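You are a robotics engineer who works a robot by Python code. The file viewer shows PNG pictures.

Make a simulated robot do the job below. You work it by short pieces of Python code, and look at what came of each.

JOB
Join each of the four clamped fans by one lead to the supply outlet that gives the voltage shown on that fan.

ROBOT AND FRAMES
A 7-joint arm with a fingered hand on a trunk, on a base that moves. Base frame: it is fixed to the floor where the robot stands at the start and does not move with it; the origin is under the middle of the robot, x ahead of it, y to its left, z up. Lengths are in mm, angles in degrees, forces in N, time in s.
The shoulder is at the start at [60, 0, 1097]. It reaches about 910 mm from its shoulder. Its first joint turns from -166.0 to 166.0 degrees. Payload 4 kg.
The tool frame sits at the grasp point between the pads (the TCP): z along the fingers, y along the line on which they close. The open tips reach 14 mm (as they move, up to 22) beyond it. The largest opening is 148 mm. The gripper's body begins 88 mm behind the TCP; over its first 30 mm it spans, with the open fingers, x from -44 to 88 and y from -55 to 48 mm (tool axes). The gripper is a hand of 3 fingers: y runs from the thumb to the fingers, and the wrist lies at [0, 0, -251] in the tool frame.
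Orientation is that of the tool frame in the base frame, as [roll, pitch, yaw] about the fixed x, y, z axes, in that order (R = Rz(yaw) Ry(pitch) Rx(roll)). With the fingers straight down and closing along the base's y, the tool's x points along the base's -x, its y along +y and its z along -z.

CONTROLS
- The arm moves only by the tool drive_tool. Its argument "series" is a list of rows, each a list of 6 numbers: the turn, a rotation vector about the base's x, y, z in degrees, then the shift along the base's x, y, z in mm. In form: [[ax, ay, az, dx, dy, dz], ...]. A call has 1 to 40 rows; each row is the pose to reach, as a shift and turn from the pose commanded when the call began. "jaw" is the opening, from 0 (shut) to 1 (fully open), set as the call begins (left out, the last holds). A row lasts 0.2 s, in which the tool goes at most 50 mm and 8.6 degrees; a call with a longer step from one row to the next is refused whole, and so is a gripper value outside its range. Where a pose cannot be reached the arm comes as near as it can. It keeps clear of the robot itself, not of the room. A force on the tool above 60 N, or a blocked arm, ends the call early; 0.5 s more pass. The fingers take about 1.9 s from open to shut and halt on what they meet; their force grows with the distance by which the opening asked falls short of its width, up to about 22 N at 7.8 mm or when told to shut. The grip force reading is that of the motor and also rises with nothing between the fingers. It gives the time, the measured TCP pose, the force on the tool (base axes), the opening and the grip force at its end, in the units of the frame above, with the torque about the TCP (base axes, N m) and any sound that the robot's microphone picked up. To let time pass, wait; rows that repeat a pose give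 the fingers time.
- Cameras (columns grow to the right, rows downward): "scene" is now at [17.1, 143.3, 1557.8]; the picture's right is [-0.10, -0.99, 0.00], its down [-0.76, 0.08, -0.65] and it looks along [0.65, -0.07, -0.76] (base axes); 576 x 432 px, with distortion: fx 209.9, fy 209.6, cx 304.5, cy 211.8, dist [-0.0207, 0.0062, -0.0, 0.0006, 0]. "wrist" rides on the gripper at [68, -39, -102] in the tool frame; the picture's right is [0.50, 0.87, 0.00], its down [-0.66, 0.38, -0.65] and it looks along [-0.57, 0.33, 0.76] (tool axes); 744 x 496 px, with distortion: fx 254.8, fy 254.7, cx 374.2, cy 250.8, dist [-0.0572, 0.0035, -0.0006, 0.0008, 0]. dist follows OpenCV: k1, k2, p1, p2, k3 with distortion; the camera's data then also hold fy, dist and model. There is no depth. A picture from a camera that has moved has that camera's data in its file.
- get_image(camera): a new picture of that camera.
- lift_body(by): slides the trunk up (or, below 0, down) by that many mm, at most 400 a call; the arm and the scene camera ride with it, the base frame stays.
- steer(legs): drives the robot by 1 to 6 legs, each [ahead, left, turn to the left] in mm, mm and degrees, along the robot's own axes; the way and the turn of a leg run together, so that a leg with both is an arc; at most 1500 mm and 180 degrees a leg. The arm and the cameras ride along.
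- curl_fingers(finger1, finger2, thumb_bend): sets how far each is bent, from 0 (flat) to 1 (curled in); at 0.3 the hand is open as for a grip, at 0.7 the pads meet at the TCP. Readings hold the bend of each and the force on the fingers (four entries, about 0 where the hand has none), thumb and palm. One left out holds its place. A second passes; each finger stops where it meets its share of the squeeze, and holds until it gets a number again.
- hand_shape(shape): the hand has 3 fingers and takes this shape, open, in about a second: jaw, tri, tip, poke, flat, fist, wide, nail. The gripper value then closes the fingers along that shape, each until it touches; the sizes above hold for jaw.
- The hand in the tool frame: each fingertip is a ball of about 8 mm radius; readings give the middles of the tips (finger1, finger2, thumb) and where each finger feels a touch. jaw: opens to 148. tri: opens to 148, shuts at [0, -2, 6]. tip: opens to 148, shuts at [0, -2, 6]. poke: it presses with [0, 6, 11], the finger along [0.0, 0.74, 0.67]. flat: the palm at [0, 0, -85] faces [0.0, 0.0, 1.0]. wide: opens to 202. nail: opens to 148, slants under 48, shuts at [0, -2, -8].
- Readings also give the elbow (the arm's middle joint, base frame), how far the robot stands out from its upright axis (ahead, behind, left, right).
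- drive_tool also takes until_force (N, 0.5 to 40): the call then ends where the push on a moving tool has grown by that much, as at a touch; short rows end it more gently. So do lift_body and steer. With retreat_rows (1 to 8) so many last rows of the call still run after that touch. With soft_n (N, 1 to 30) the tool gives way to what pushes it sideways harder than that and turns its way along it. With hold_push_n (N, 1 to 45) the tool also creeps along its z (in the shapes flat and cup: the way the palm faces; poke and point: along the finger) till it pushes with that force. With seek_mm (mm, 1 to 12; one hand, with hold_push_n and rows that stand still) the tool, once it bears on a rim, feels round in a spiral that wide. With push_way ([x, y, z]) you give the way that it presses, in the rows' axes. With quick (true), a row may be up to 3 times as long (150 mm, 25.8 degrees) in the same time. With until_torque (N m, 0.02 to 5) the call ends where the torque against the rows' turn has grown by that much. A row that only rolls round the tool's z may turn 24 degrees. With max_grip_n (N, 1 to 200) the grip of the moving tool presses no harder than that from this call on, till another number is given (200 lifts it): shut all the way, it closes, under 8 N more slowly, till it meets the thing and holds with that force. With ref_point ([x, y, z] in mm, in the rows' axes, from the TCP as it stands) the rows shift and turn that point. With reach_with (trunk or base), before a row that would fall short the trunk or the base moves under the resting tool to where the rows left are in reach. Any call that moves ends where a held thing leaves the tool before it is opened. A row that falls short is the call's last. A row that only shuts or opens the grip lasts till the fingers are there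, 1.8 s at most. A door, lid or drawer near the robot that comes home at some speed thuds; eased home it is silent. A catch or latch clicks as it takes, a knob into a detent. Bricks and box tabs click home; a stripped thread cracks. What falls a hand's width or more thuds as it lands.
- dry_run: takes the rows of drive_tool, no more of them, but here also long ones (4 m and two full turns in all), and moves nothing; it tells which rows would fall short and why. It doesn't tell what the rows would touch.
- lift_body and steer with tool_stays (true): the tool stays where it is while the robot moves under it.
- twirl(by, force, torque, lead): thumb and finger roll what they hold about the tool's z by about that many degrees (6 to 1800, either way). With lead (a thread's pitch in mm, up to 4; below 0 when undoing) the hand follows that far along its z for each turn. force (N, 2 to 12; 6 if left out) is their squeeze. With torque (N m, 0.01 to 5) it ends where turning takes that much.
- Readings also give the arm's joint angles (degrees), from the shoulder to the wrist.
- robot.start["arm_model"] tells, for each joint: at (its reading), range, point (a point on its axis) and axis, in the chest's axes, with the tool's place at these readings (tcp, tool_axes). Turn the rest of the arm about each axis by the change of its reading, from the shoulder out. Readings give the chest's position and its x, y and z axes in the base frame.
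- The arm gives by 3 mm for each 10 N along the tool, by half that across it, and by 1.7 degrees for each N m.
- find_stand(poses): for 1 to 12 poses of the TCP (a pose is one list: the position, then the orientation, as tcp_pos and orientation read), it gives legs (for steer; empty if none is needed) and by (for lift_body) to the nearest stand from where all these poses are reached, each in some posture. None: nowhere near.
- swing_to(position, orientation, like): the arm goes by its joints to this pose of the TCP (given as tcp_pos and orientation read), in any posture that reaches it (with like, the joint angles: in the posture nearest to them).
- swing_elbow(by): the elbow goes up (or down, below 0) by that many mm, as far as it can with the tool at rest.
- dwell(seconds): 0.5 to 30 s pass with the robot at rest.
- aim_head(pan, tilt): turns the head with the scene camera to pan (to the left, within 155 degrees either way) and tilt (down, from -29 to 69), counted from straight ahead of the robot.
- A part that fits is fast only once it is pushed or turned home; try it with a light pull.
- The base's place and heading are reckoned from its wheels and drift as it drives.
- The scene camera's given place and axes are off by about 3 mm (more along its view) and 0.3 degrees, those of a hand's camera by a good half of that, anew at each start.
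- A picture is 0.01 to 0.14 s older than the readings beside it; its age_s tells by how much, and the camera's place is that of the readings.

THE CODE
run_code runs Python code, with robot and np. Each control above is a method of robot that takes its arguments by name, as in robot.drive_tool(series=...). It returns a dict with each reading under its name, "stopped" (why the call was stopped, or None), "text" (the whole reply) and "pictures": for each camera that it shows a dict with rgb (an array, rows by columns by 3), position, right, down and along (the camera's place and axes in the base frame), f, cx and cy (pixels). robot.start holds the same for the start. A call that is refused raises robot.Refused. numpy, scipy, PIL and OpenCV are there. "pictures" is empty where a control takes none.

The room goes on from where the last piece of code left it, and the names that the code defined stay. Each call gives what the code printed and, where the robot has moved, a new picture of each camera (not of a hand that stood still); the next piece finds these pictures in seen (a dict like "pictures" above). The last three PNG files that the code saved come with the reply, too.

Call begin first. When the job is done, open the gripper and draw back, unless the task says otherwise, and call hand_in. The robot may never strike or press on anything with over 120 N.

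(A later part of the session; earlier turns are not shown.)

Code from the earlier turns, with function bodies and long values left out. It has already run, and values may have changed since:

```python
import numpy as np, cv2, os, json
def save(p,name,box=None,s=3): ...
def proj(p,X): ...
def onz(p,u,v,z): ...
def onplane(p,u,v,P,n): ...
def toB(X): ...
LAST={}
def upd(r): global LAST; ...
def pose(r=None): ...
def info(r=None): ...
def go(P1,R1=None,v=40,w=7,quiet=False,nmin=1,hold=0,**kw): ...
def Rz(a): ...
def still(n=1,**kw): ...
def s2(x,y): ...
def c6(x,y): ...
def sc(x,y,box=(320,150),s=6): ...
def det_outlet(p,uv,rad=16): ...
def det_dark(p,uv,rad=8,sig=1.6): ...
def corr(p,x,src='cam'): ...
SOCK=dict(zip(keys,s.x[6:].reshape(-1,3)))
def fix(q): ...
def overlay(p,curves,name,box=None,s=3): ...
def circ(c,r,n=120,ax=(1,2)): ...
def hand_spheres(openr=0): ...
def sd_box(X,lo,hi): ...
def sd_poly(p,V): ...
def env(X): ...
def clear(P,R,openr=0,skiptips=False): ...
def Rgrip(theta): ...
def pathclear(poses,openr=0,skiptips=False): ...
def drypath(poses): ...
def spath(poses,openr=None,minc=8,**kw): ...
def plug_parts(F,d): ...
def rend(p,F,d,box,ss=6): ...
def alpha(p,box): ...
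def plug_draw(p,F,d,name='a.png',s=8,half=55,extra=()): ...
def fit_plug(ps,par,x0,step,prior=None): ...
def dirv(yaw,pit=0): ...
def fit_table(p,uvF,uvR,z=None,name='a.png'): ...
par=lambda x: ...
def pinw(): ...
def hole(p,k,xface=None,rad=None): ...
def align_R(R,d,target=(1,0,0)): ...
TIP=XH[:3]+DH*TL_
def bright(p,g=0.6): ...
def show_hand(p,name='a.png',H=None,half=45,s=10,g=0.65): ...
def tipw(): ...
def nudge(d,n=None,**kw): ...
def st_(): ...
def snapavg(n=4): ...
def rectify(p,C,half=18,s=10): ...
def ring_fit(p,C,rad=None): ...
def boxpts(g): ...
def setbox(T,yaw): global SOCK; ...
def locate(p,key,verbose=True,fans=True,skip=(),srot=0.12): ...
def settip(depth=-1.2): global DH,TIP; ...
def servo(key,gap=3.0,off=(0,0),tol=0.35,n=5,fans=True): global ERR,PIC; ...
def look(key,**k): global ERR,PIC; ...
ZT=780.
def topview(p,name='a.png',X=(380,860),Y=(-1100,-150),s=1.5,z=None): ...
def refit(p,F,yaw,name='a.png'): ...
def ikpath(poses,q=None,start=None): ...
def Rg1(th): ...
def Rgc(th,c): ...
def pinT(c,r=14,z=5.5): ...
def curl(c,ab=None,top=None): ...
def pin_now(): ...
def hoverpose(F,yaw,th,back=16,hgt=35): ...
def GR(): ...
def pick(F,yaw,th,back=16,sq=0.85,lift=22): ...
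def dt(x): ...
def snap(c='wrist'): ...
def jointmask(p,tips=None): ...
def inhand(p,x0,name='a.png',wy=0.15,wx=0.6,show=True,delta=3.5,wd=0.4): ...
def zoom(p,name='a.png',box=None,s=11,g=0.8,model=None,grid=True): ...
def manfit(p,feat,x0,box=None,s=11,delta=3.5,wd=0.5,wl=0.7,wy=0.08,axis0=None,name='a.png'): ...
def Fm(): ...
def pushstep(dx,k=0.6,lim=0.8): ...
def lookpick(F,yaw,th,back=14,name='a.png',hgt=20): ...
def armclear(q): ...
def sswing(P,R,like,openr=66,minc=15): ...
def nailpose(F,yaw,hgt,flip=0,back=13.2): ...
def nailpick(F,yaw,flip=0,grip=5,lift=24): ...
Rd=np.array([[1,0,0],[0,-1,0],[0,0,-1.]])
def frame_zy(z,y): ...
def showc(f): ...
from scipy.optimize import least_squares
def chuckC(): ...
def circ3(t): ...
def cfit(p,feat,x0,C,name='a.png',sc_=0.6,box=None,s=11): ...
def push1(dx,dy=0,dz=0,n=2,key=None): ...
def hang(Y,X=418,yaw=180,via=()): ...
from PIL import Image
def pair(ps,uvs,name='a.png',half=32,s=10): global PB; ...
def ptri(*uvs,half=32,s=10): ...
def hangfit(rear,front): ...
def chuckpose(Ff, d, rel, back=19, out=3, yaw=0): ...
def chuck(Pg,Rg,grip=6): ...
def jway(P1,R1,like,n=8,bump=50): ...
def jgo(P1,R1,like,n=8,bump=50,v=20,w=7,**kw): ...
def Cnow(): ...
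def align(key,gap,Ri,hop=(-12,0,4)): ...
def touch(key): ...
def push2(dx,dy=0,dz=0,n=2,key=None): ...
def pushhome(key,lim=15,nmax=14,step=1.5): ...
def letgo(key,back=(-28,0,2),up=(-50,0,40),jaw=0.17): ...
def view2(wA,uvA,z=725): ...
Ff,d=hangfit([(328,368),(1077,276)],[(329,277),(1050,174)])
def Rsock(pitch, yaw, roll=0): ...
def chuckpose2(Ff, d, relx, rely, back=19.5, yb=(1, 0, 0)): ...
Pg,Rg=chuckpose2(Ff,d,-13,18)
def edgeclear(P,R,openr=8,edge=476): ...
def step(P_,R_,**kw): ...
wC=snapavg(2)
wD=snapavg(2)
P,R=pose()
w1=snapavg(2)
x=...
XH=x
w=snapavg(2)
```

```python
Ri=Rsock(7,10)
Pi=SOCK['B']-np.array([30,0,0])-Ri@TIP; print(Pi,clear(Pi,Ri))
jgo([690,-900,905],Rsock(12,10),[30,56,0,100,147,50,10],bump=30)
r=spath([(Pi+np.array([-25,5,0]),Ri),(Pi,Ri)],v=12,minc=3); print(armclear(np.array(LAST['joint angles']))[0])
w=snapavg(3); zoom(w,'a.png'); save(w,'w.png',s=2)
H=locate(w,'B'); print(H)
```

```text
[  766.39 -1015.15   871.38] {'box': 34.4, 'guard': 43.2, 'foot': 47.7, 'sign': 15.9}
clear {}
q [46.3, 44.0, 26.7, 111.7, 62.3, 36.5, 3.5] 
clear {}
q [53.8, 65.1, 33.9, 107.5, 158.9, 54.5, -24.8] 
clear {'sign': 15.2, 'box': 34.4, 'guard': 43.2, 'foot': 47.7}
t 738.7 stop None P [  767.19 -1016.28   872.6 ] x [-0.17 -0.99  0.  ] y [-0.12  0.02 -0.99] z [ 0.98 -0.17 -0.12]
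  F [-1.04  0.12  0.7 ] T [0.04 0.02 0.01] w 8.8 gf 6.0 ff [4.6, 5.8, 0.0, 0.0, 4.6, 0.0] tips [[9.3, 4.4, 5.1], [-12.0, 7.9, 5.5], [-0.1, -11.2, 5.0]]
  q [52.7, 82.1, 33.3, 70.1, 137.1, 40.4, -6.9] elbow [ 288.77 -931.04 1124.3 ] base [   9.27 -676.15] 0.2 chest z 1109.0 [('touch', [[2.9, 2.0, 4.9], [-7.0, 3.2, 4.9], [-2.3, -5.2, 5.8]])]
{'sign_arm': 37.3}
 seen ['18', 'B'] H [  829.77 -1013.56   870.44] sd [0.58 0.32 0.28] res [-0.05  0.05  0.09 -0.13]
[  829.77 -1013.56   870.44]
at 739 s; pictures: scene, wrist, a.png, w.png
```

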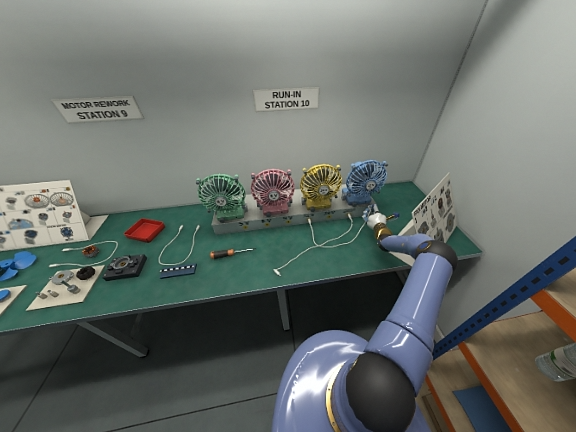

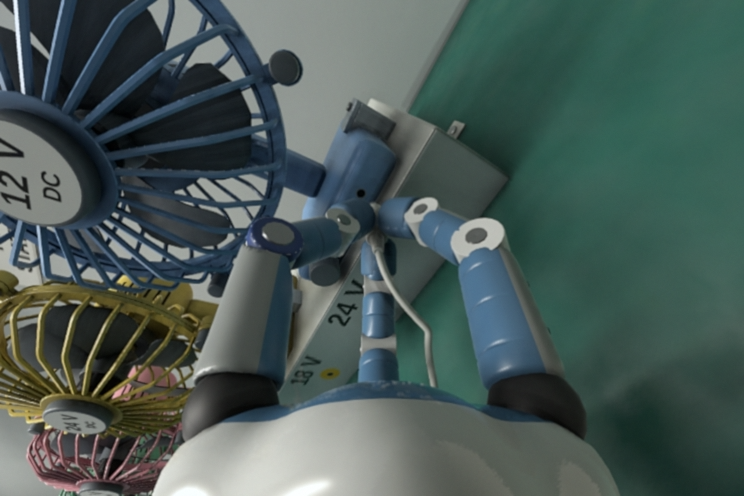

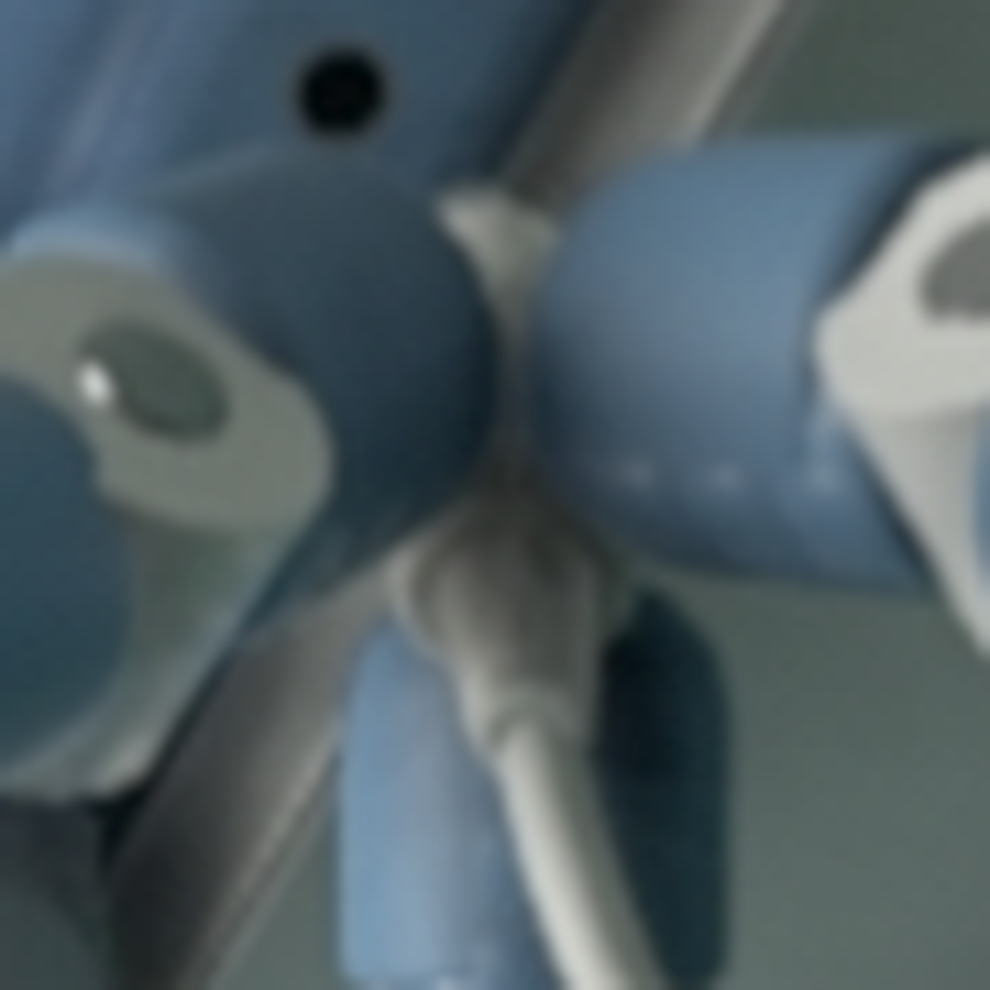

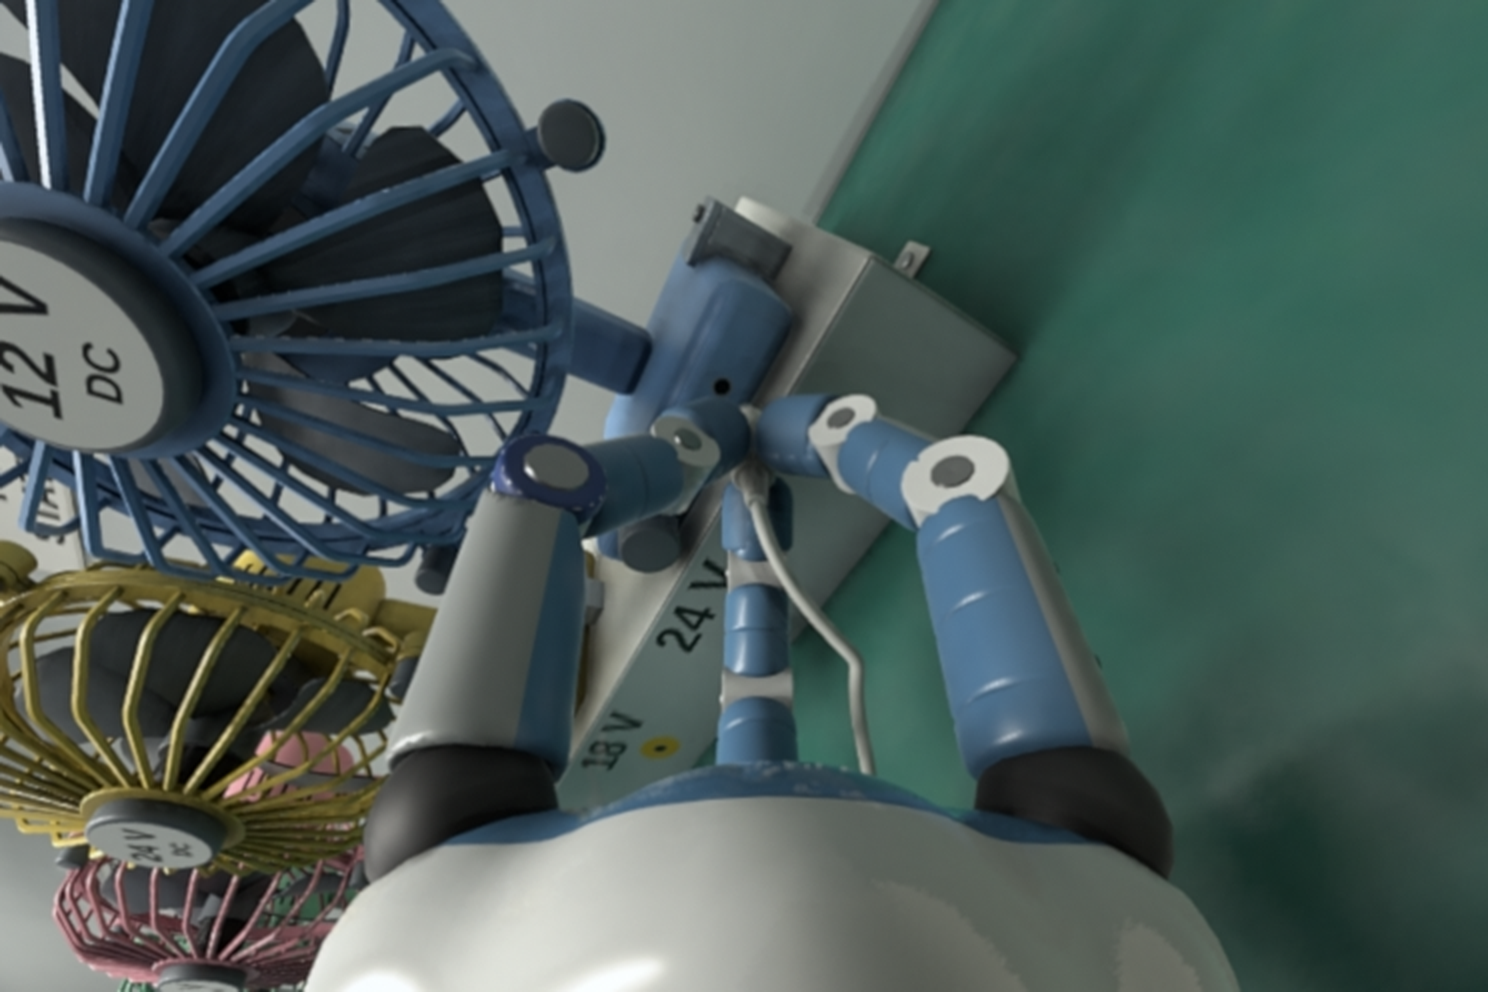

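```python
x=cfit(w,{'front':[(440,205),(480,197),(520,202),(550,220)],'rear':[(388,575),(400,615),(435,650),(635,590),(618,635)],'relc':[(535,722)]},XH,Cnow(),name='a.png')
XH=x; settip(0); print(TIP)
HB=H.copy()
still(3,jaw=0,max_grip_n=14)
Ri=Rsock(4,6)
# offset so that the hole shows in the notch above the plug
off=Ri@np.array([-3.5,-1.0,0])
Pi=HB-np.array([5,0,0])-Ri@TIP+off; print(Pi,clear(Pi,Ri,openr=-3))
r=spath([(Pi+np.array([-15,0,1]),Ri),(Pi,Ri)],v=6,w=2,minc=-12,until_force=3); print(armclear(np.array(LAST['joint angles']))[0])
w=snapavg(4); zoom(w,'b.png'); print(Cnow())
H=locate(w,'B'); print(w['tcp']+w['R']@TIP-H)
```

```text
fit [-3.33 -0.69 25.99  3.23 -2.37] sd [0.39 0.37 0.74 0.76 0.64] rms 0.66 axis res [-0.23 -0.24] world d [ 0.99 -0.13 -0.07]
[-3.68 -1.17 34.47]
[  790.55 -1010.15   872.67] {'bench': 58.7, 'box': 12.5, 'guard': 27.4, 'foot': 24.4, 'sign': 3.9}
clear {'box': 11.7, 'guard': 25.6, 'foot': 24.3, 'sign': 3.9, 'bench': 58.7}
t 741.1 stop None P [  790.06 -1010.06   871.4 ] x [-0.11 -0.99 -0.  ] y [-0.07  0.01 -1.  ] z [ 0.99 -0.11 -0.07]
  F [-0.07  0.35  0.5 ] T [ 0.05 -0.01 -0.01] w 8.3 gf 14.0 ff [12.0, 13.7, 0.0, 0.0, 12.1, 0.0] tips [[7.7, 3.1, 5.8], [-11.9, 8.0, 5.0], [0.1, -10.2, 5.3]]
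  q [50.3, 87.0, 34.0, 60.3, 126.5, 40.0, 2.3] elbow [ 301.74 -919.51 1098.4 ] base [   9.27 -676.15] 0.2 chest z 1109.0 [('touch', [[3.0, 1.5, 5.4], [-8.0, 3.8, 5.7], [-1.2, -5.0, 5.3]])]
{'sign_arm': 21.2}
[-3.34  0.59  5.37]
 seen ['18', 'B'] H [  830.79 -1012.52   869.08] sd [0.59 0.32 0.27] res [ 0.07  0.15 -0.09 -0.24]
[-6.06  2.34  1.22]
at 741 s; pictures: scene, wrist, a.png, b.png
```

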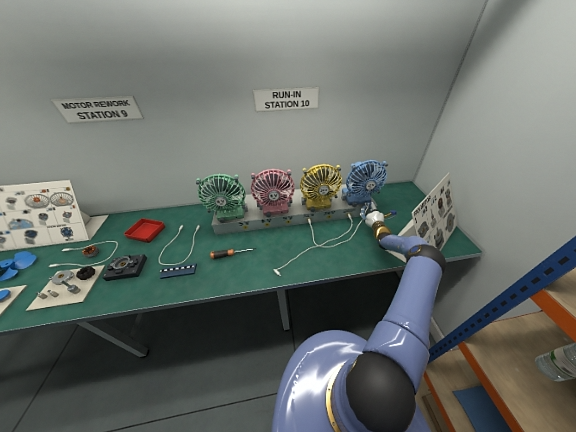

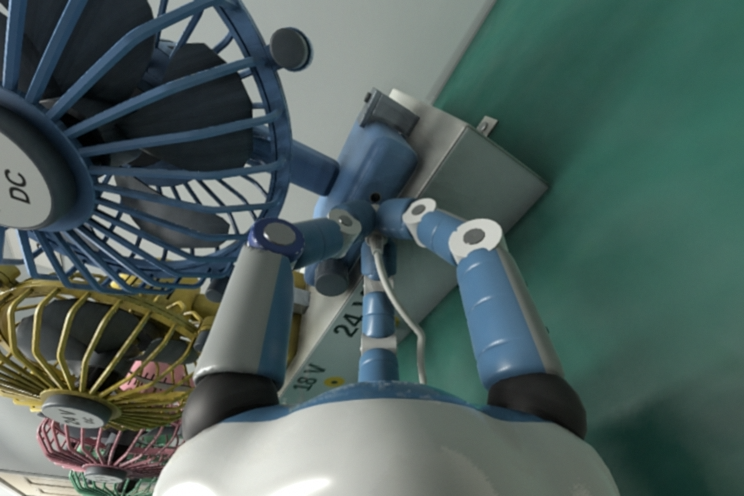

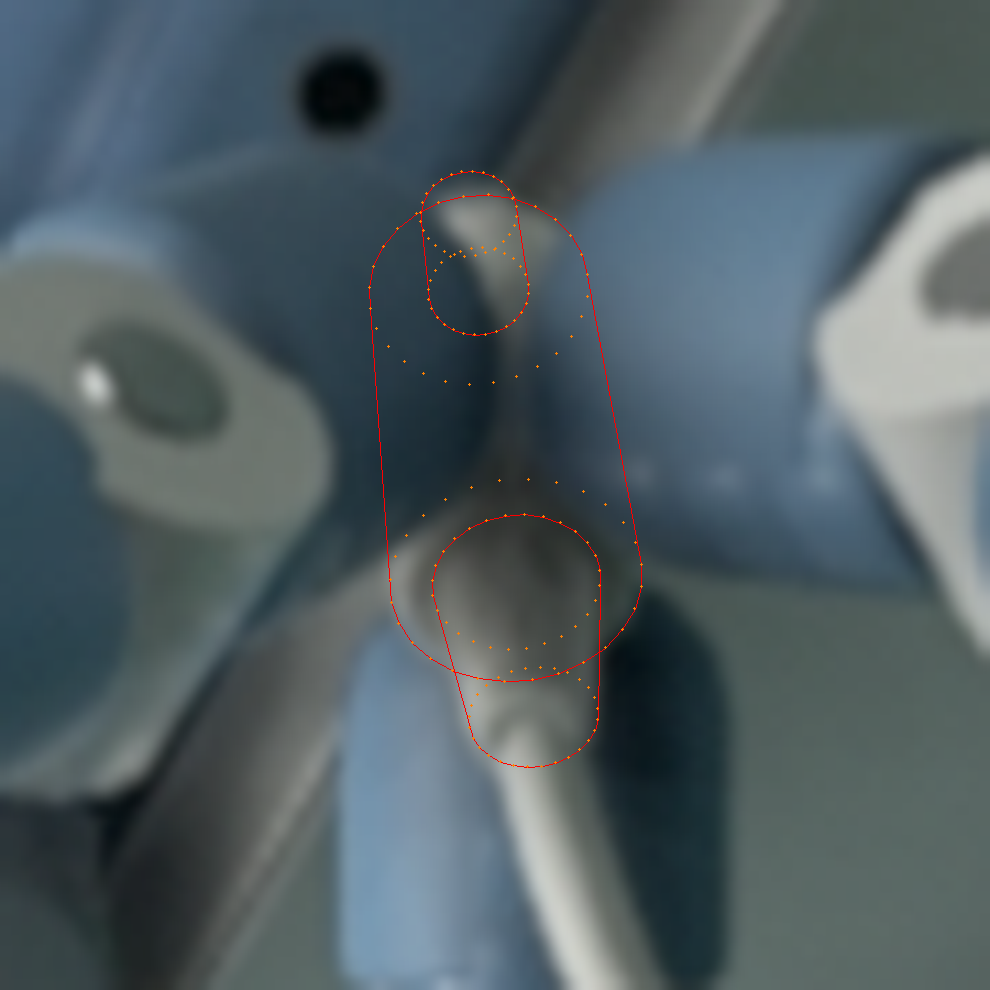

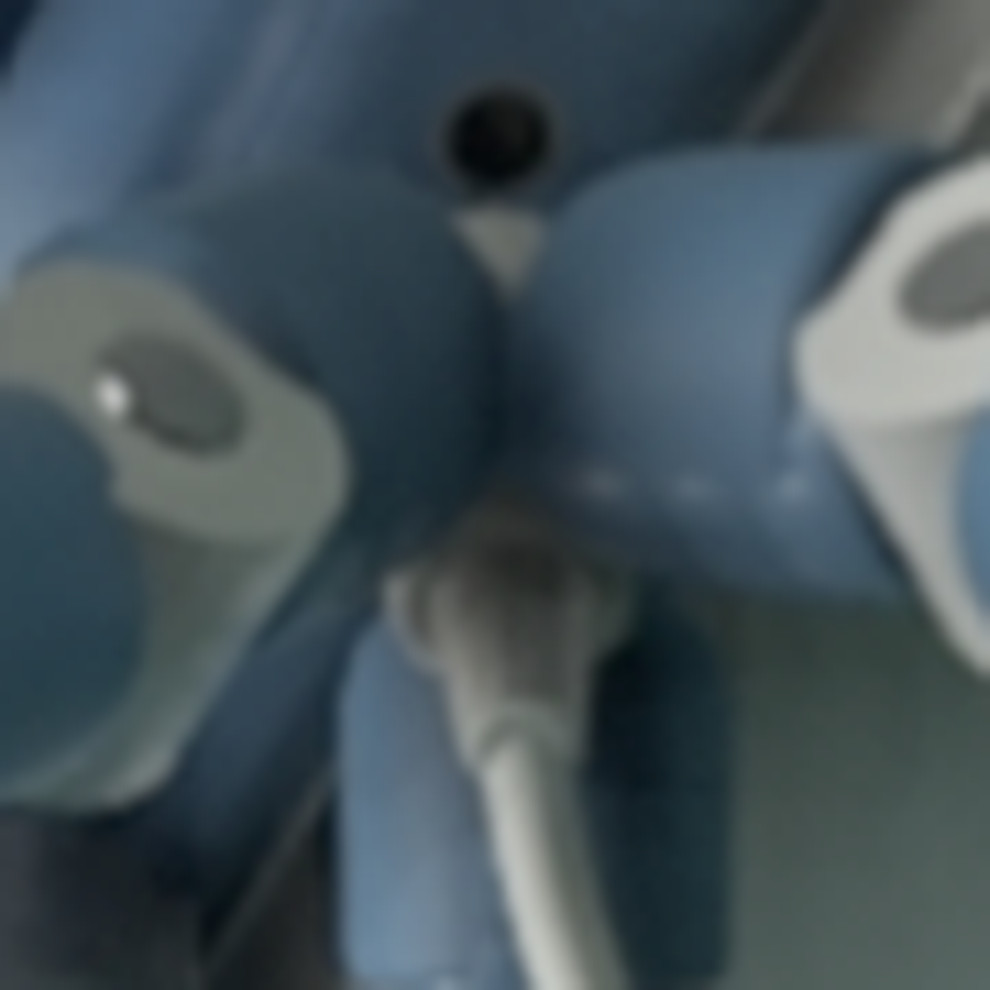

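```python
import cv2
x=cfit(w,{'front':[(460,213),(495,206),(535,214)],'rear':[(385,585),(398,630),(430,665),(632,595),(620,640)],'relc':[(525,740)]},XH,Cnow(),name='a.png')
XH=x; settip(0); print(TIP)
P,R=pose(); tipw_=P+R@TIP
Ri=Rsock(3,4)
go(tipw_-Ri@TIP,Ri,v=3,w=1,quiet=True); print(armclear(np.array(LAST['joint angles']))[0],clear(*pose(),openr=-3))
HANDPOLY=np.array([(150,496),(165,440),(190,375),(240,222),(285,208),(330,195),(355,190),(378,200),(400,188),(440,190),(510,212),(570,375),(600,440),(625,496)],np.int32)
def gray(p): 
    g=cv2.cvtColor(p['rgb'],cv2.COLOR_RGB2GRAY).astype(np.float32); g=np.log(g+8); g=g-cv2.GaussianBlur(g,(0,0),8)
    return np.clip(128+g*150,0,255).astype(np.uint8)
def ref_make(p,H,key):
    g=gray(p); m=np.zeros(g.shape,np.uint8); c=proj(p,H); cv2.circle(m,(int(c[0]),int(c[1])),170,255,-1)
    hm=np.zeros(g.shape,np.uint8); cv2.fillPoly(hm,[HANDPOLY],255); hm=cv2.dilate(hm,np.ones((21,21),np.uint8)); m[hm>0]=0
    pts=cv2.goodFeaturesToTrack(g,120,0.03,8,mask=m,blockSize=5).reshape(-1,2)
    X=[];U=[]
    for u,v in pts:
        Xb=onplane(p,u,v,H+np.array([-15,0,0]),np.array([1.,0,0]))
        if Xb[2]<ZT+0: Xk=onz(p,u,v,ZT)
        elif Xb[2]<H[2]-12: Xk=Xb
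        else:
            Xk=onplane(p,u,v,H+np.array([10,0,0]),np.array([1.,0,0]))
            if Xk[2]>H[2]+70: continue
            if Xk[2]>H[2]+40: Xk=onplane(p,u,v,H+np.array([-12,0,0]),np.array([1.,0,0]))
        X.append(Xk);U.append((u,v))
    return dict(p=p,g=g,X=np.array(X),U=np.array(U,np.float32),H=H.copy())
def ref_find(ref,p):
    g=gray(p); guess=proj(p,ref['X']).astype(np.float32)
    U1,st,er=cv2.calcOpticalFlowPyrLK(ref['g'],g,ref['U'].reshape(-1,1,2),guess.reshape(-1,1,2).copy(),winSize=(13,13),maxLevel=1,flags=cv2.OPTFLOW_USE_INITIAL_FLOW)
    U1=U1.reshape(-1,2); ok=st.ravel()==1
    P0=ref['p']['tcp']; 
    f=lambda t: np.r_[(proj(p,ref['X'][ok]+t)-U1[ok]).ravel()/0.4,t/1.5]
    r=least_squares(f,np.zeros(3),loss='cauchy',f_scale=1.0)
    res=np.abs(r.fun[:-3]).reshape(-1,2).max(1)*0.4
    return ref['H']+r.x,(int((res<0.6).sum()),int(ok.sum()))
def terr(n=3):
    p=snapavg(n); H,k=ref_find(REF,p); globals()['PIC']=p
    e=p['tcp']+p['R']@TIP-H; print('  tip-hole',e.round(2),k); return e
def tservo(gap,n=5,tol=0.35):
    for i in range(n):
        e=terr(); dlt=np.array([-gap,0,0])-e
        if np.linalg.norm(dlt[1:])<tol and abs(dlt[0])<1.2: break
        if i<n-1: nudge(dlt*(0.8 if i else 1),v=4)
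w=snapavg(4); zoom(w,'b.png'); H=locate(w,'B'); print(w['tcp']+w['R']@TIP-H)
REF=ref_make(w,H,'B'); print(len(REF['X']))
im=w['rgb'].copy()
for (u,v) in REF['U']: cv2.circle(im,(int(u),int(v)),2,(255,0,0),-1)
Image.fromarray(im).save('c.png')
```

```text
fit [-3.54  0.2  26.14  1.97 -0.64] sd [0.44 0.48 0.73 1.   0.79] rms 0.57 axis res [0.04 0.33] world d [ 0.99 -0.1  -0.03]
[-3.63 -0.09 34.64]
{'sign_arm': 13.6} {'bench': 55.6, 'box': 11.2, 'guard': 28.9, 'foot': 23.6, 'sign': -7.5}
 seen ['18', 'B'] H [  830.46 -1014.35   870.14] sd [0.59 0.34 0.27] res [ 0.17  0.13 -0.2  -0.17]
[-4.27  2.76 -1.55]
34
at 742 s; pictures: scene, wrist, a.png, b.png, c.png
```

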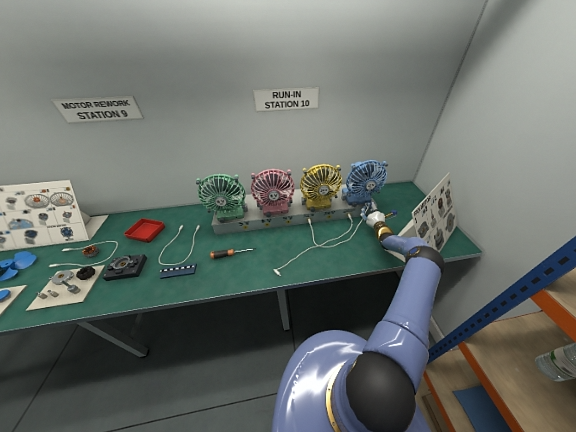

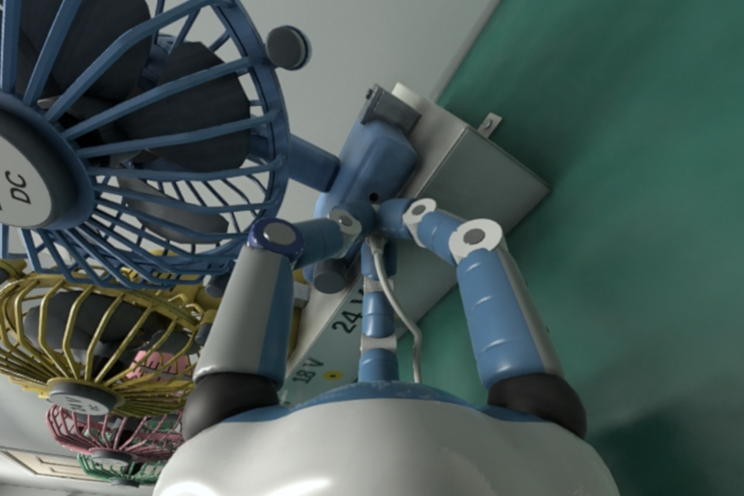

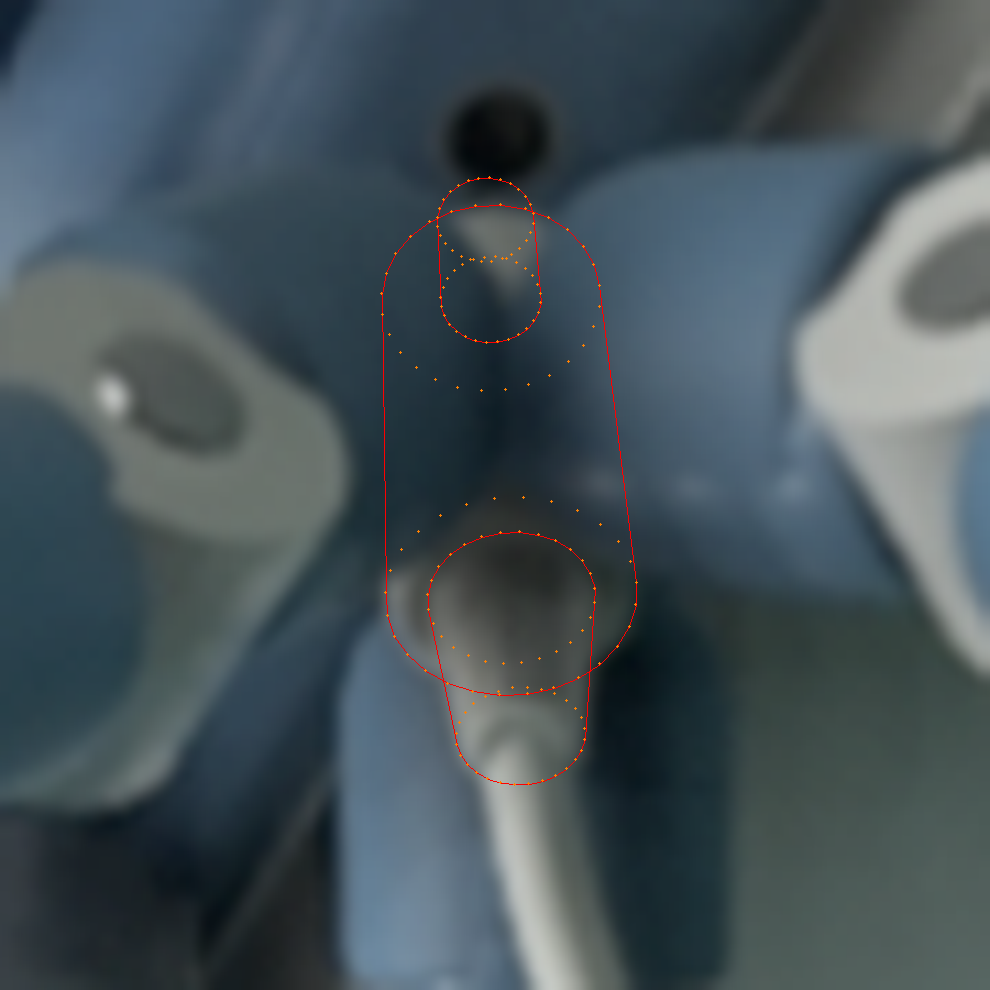

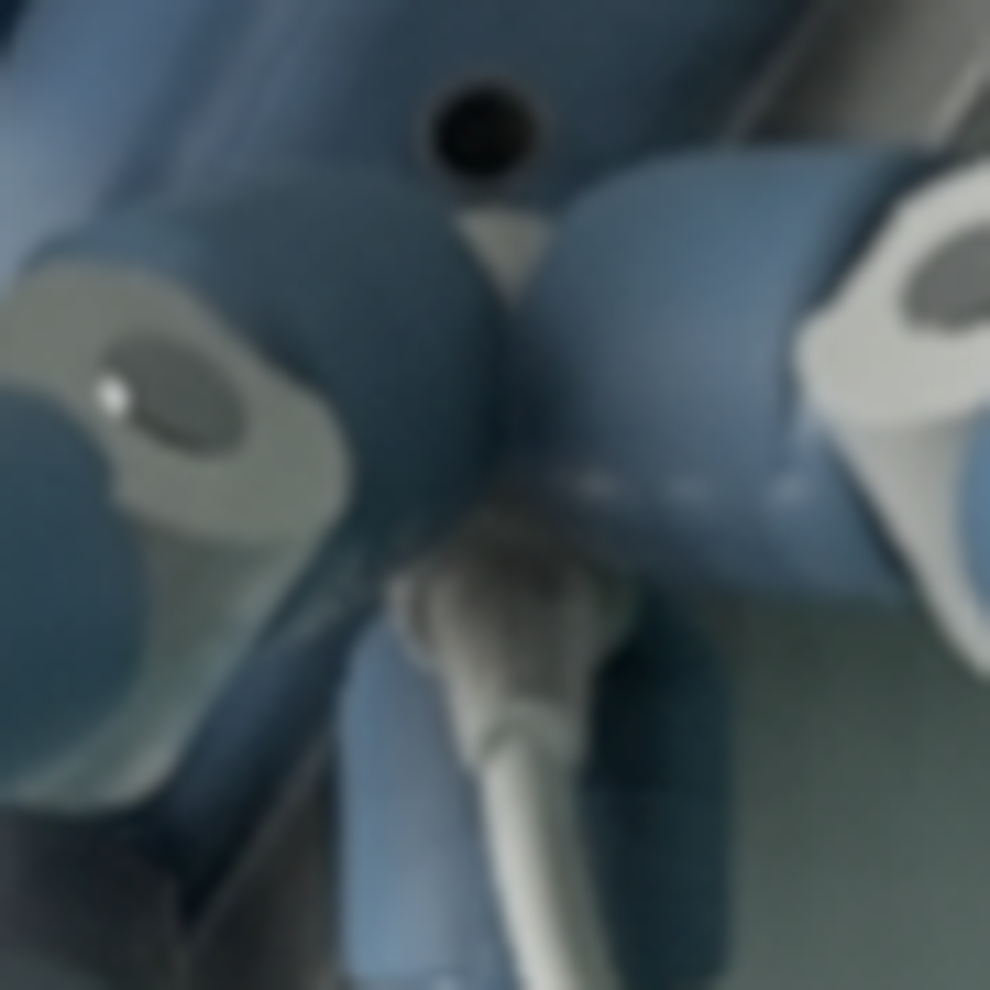

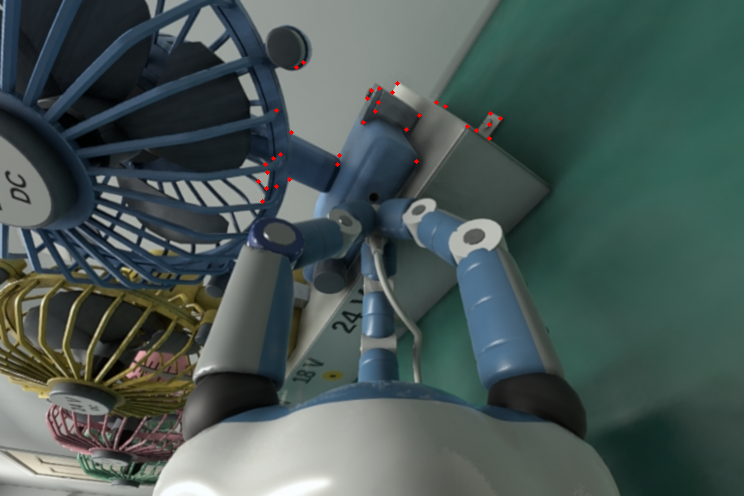

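```python
def ref_manual(p,H,lst):
    X=[onplane(p,u,v,H+np.array([dx,0,0]),np.array([1.,0,0])) if dx is not None else onz(p,u,v,ZT+2) for u,v,dx in lst]
    return dict(p=p,g=gray(p),X=np.array(X),U=np.array([(u,v) for u,v,_ in lst],np.float32),H=H.copy())
REF=ref_manual(w,H,[(467,126,-15),(551,189,-15),(417,160,6),(331,288,-10),(320,284,-10),(342,316,-15),(347,328,-15),(332,376,-15),(304,374,-15),(314,364,-15),(490,123,None),(419,116,35),(372,94,45),(339,160,40)])
tservo(2.5)
zoom(PIC,'b.png')
r=nudge([6,0,0],n=12,until_force=2.5); st_(); terr(); zoom(PIC,'c.png')
```

```text
tip-hole [-4.28  2.76 -1.54] (14, 14)
  tip-hole [-2.16  0.29  0.65] (13, 14)
  tip-hole [-2.09  0.16  0.52] (13, 14)
  tip-hole [-2.97  0.38 -1.02] (14, 14)
  tip-hole [-1.84  0.   -0.2 ] (13, 14)
t 746.7 tip [  831.87 -1014.34   870.55] F [-1.38  1.35 -0.8 ] T [-0.   -0.03  0.03] ff [12.6, 13.8, 0.0, 0.0, 12.5, 0.0] pin [-1.15  5.1   4.35] 19.3 stopped in row 10: the force o []
  tip-hole [ 1.14 -0.29 -0.18] (13, 14)
at 747 s; pictures: scene, wrist, b.png, c.png
```

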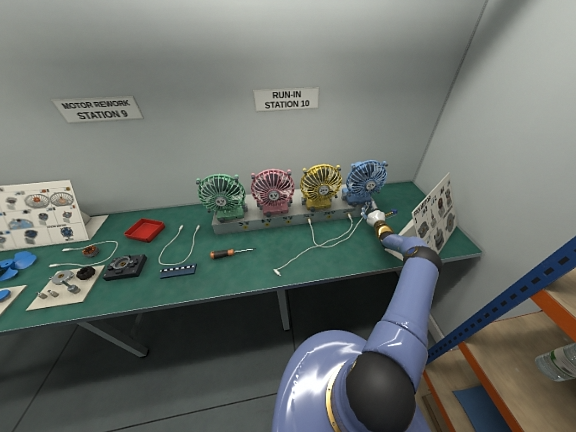

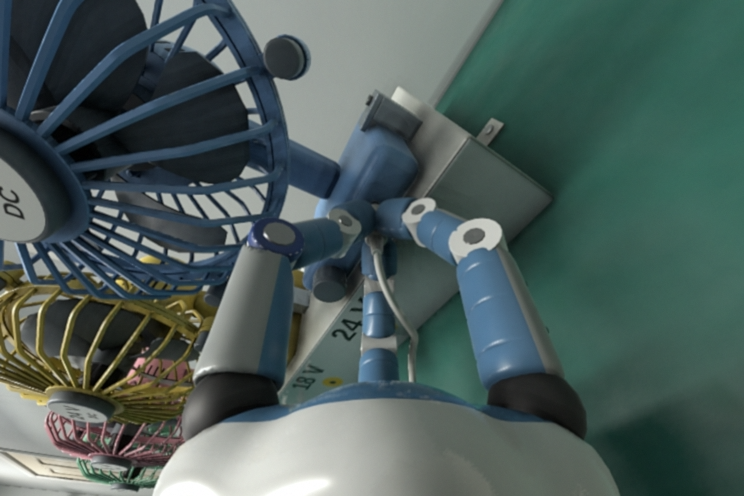

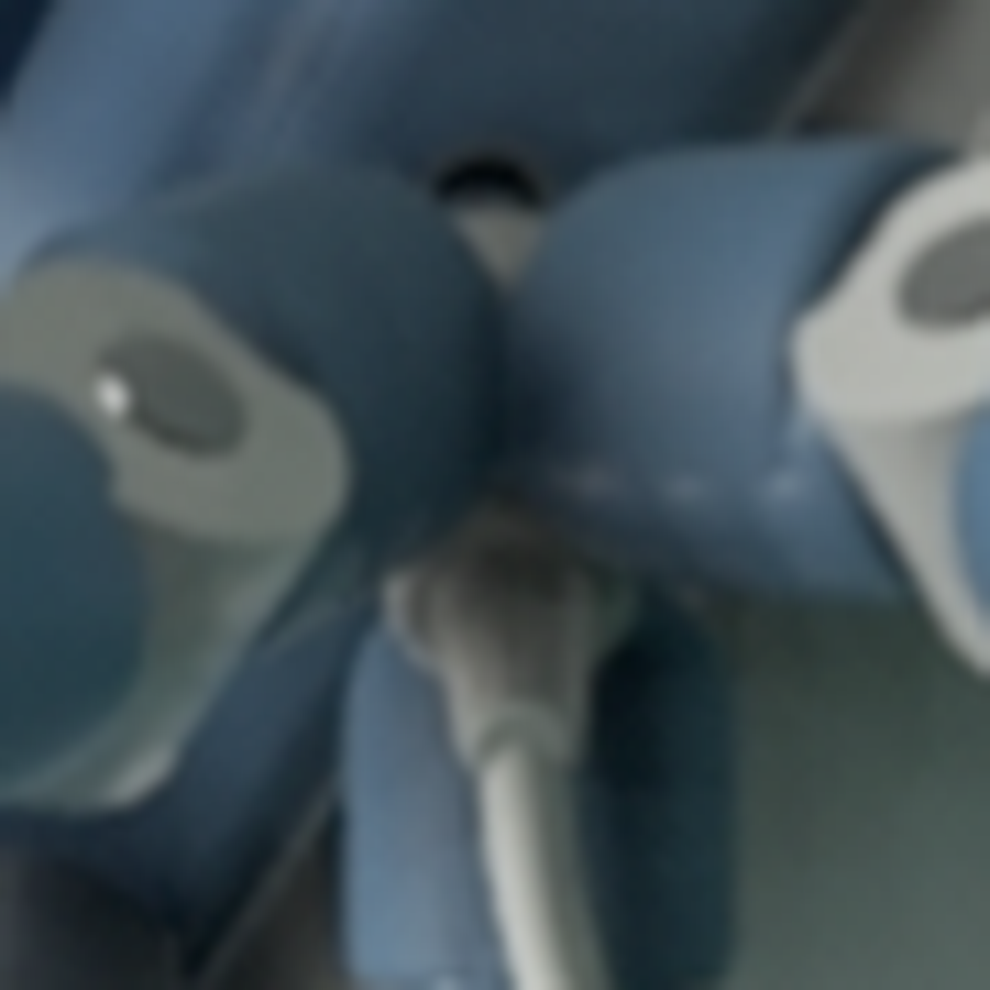

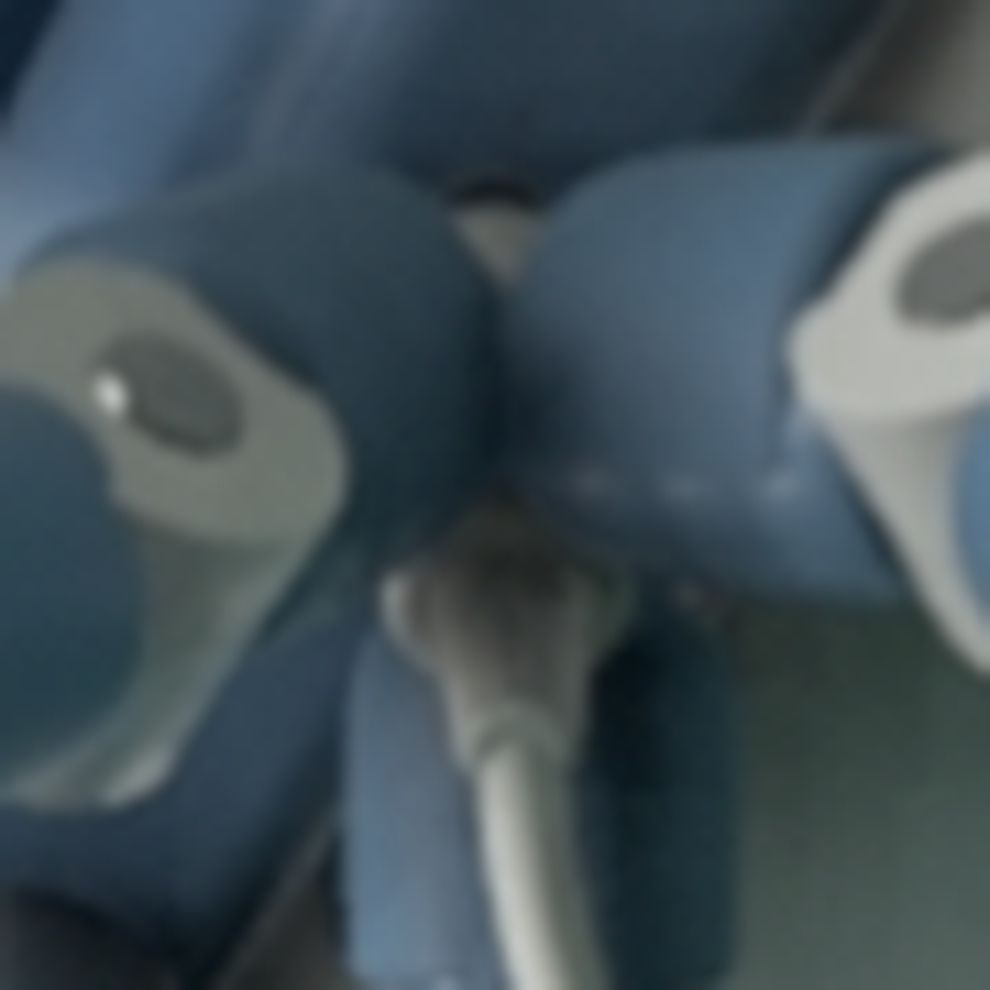

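```python
def push2(dx,dy=0,dz=0,n=2,key=None):
    r=nudge([dx,dy,dz],n=n)
    r2=robot.dwell(seconds=0.5); upd(r2)
    hd=r.get('heard') or r2.get('heard')
    e=''
    if key:
        p_=snapavg(2)
        H=ref_find(REF,p_)[0] if key=='ref' else locate(p_,key,verbose=False)
        e=(p_['tcp']+p_['R']@TIP-H).round(1); globals()['PIC']=p_
    print('F',Fm().round(1),'depth',e,'ff',LAST['finger forces'][:2],LAST['finger forces'][4],r['stopped'] or '',hd or '')
    return Fm(),hd
ok=pushhome('ref'); print(ok); info()
```

```text
F [-2.5  0.1  0.1] depth [ 1.1  0.  -0.5] ff [13.0, 13.6] 12.9  
F [-4.1  0.  -0.2] depth [ 1.7 -0.2 -0.1] ff [13.3, 14.2] 13.0  
F [-5.3  0.5  0.4] depth [ 2.5 -0.  -0.1] ff [13.5, 14.2] 13.3  
F [-6.3  0.2  0.3] depth [ 3.2 -0.1 -0.2] ff [13.8, 14.7] 13.6  
F [-9.5  0.3  0.8] depth [ 4.6 -0.6 -0.3] ff [14.1, 15.1] 14.2  
F [-11.5  -0.3  -0. ] depth [ 5.3 -0.5  0.2] ff [14.6, 15.1] 14.1  
F [-9.5 -0.5  0.1] depth [ 7.2 -0.6  0.2] ff [14.5, 14.8] 14.1  
F [-9.2 -0.9  0.7] depth [ 8.9 -0.6 -0.3] ff [14.3, 14.6] 14.4  snap
F [-11.5  -1.5  -0.2] depth [ 9.  -0.6  0.1] ff [14.7, 14.9] 13.9  
F [-15.7  -0.1  -0. ] depth [10.1 -1.4 -0.2] ff [14.9, 16.3] 15.2  
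True
t 757.8 stop None P [  806.31 -1017.09   872.1 ] x [-0.07 -1.   -0.01] y [-0.06  0.01 -1.  ] z [ 1.   -0.07 -0.06]
  F [-14.36  -0.29  -0.9 ] T [0.04 0.03 0.03] w 9.5 gf 13.4 ff [14.9, 16.3, 0.1, 0.0, 15.2, 0.0] tips [[8.1, 2.7, 3.8], [-10.8, 7.9, 4.9], [0.6, -8.5, 5.3]]
  q [47.7, 90.1, 32.8, 50.5, 117.8, 38.2, 12.9] elbow [ 305.73 -913.71 1080.1 ] base [   9.27 -676.15] 0.2 chest z 1109.1 [('touch', [[3.1, 0.7, 3.7], [-7.0, 5.0, 5.8], [-1.1, -4.6, 5.1]])]
at 758 s; pictures: scene, wrist, c.png
```

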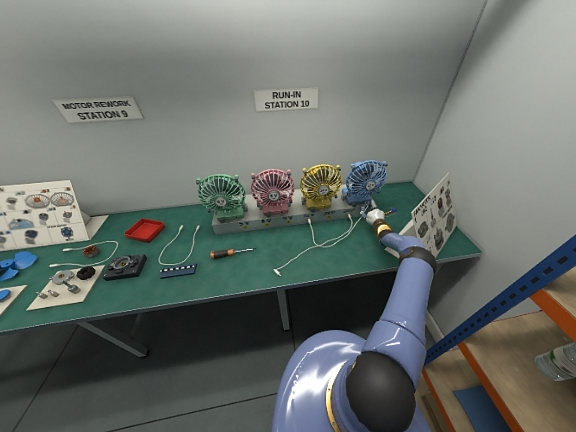

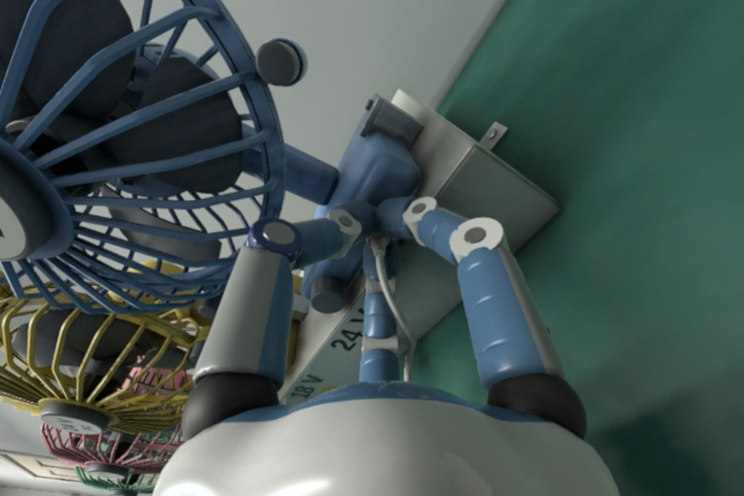

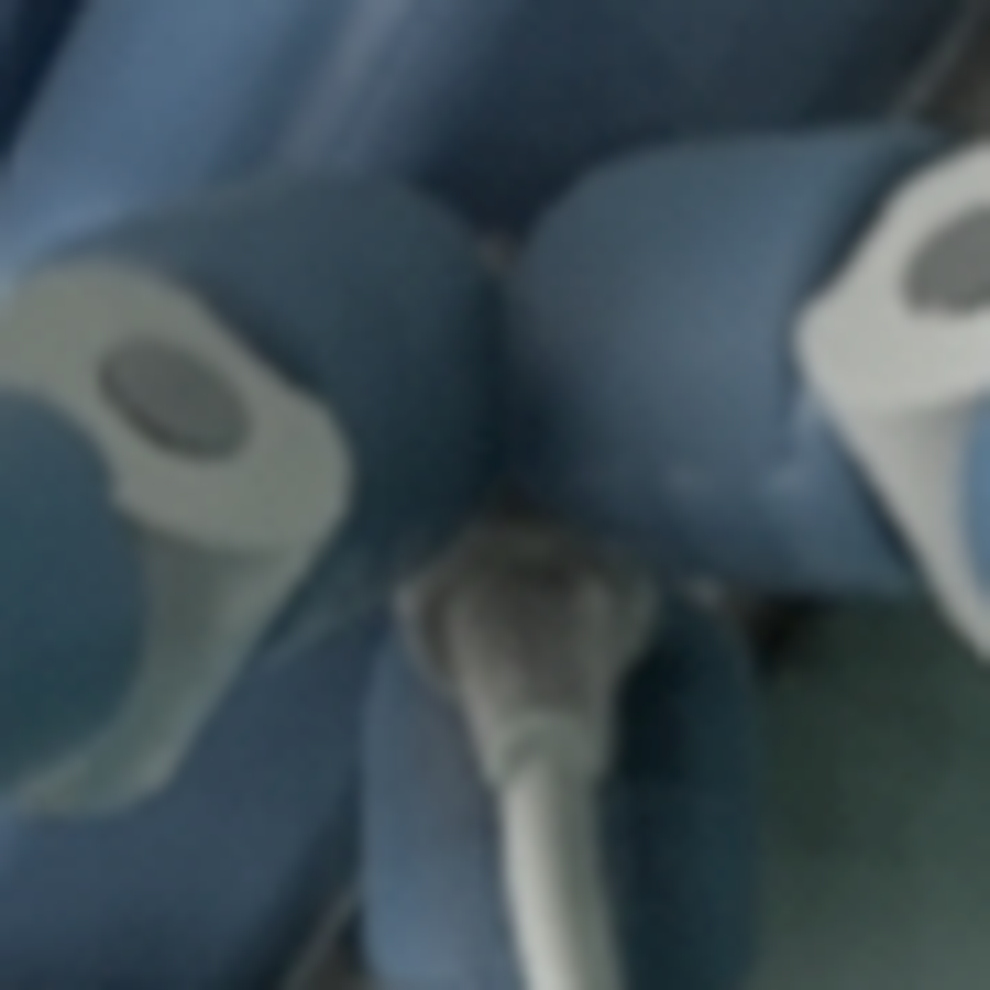

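```python
letgo('ref',back=(-28,1,2),up=(-55,12,28),jaw=0.13)
r=spath([(np.array([700,-950,910.]),Rsock(15,12))],v=15,minc=-5)
w=snapavg(1); save(w,'w.png',s=2)
p=snap('scene'); save(p,'sc.png',box=(240,150,440,310),s=5)
```

```text
F [-6.6 -2.3 -1.4] depth  ff [14.3, 14.7] 13.6  
F [-4.1 -2.   0.4] depth  ff [13.7, 14.3] 13.9  
F [-4.1 -1.6  0. ] depth  ff [13.6, 14.2] 13.8  
F [-0.7 -0.4 -1.7] depth  ff [13.0, 14.3] 12.1  
F [ 1.3 -2.  -0.6] depth  ff [12.8, 13.0] 12.5  
F [ 4.3 -2.  -0.3] depth  ff [11.9, 12.2] 12.1  
F [ 4.2 -1.8 -0.3] depth [ 7.9 -0.4  0. ] ff [11.9, 12.2] 12.1  
F [ 0.5 -0.8 -1. ] depth  ff [12.0, 13.3] 11.4  
t 771.5 stop None P [  749.24 -1004.06   901.  ] x [-0.07 -1.   -0.  ] y [-0.06  0.01 -1.  ] z [ 1.   -0.07 -0.06]
  F [-0.59  0.14 -0.9 ] T [ 0.02  0.02 -0.02] w 19.3 gf 0.0 ff [0.0, 0.0, 0.0, 0.0, 0.1, 0.0] tips [[15.9, 8.8, 5.7], [-14.8, 8.9, 6.0], [-0.1, -18.3, 5.8]]
  q [56.8, 79.4, 34.0, 75.5, 126.5, 44.5, -1.0] elbow [ 270.26 -942.83 1143.2 ] base [   9.27 -676.15] 0.2 chest z 1109.6 []
clear {'guard': 40.1, 'sign': 26.5}
t 773.0 stop None P [ 700.19 -950.85  909.5 ] x [-0.21 -0.98  0.01] y [-0.25  0.05 -0.97] z [ 0.95 -0.2  -0.25]
  F [0.96 0.46 0.8 ] T [ 0.01 -0.    0.01] w 19.3 gf 0.0 ff [0.0, 0.1, 0.0, 0.1, 0.1, 0.0] tips [[15.9, 8.8, 5.7], [-14.8, 8.9, 6.0], [-0.1, -18.3, 5.8]]
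  q [54.5, 63.9, 32.0, 101.1, 158.2, 46.7, -20.5] elbow [ 265.6  -920.62 1228.6 ] base [   9.27 -676.15] 0.2 chest z 1109.6 []
at 773 s; pictures: scene, wrist, w.png, sc.png
```

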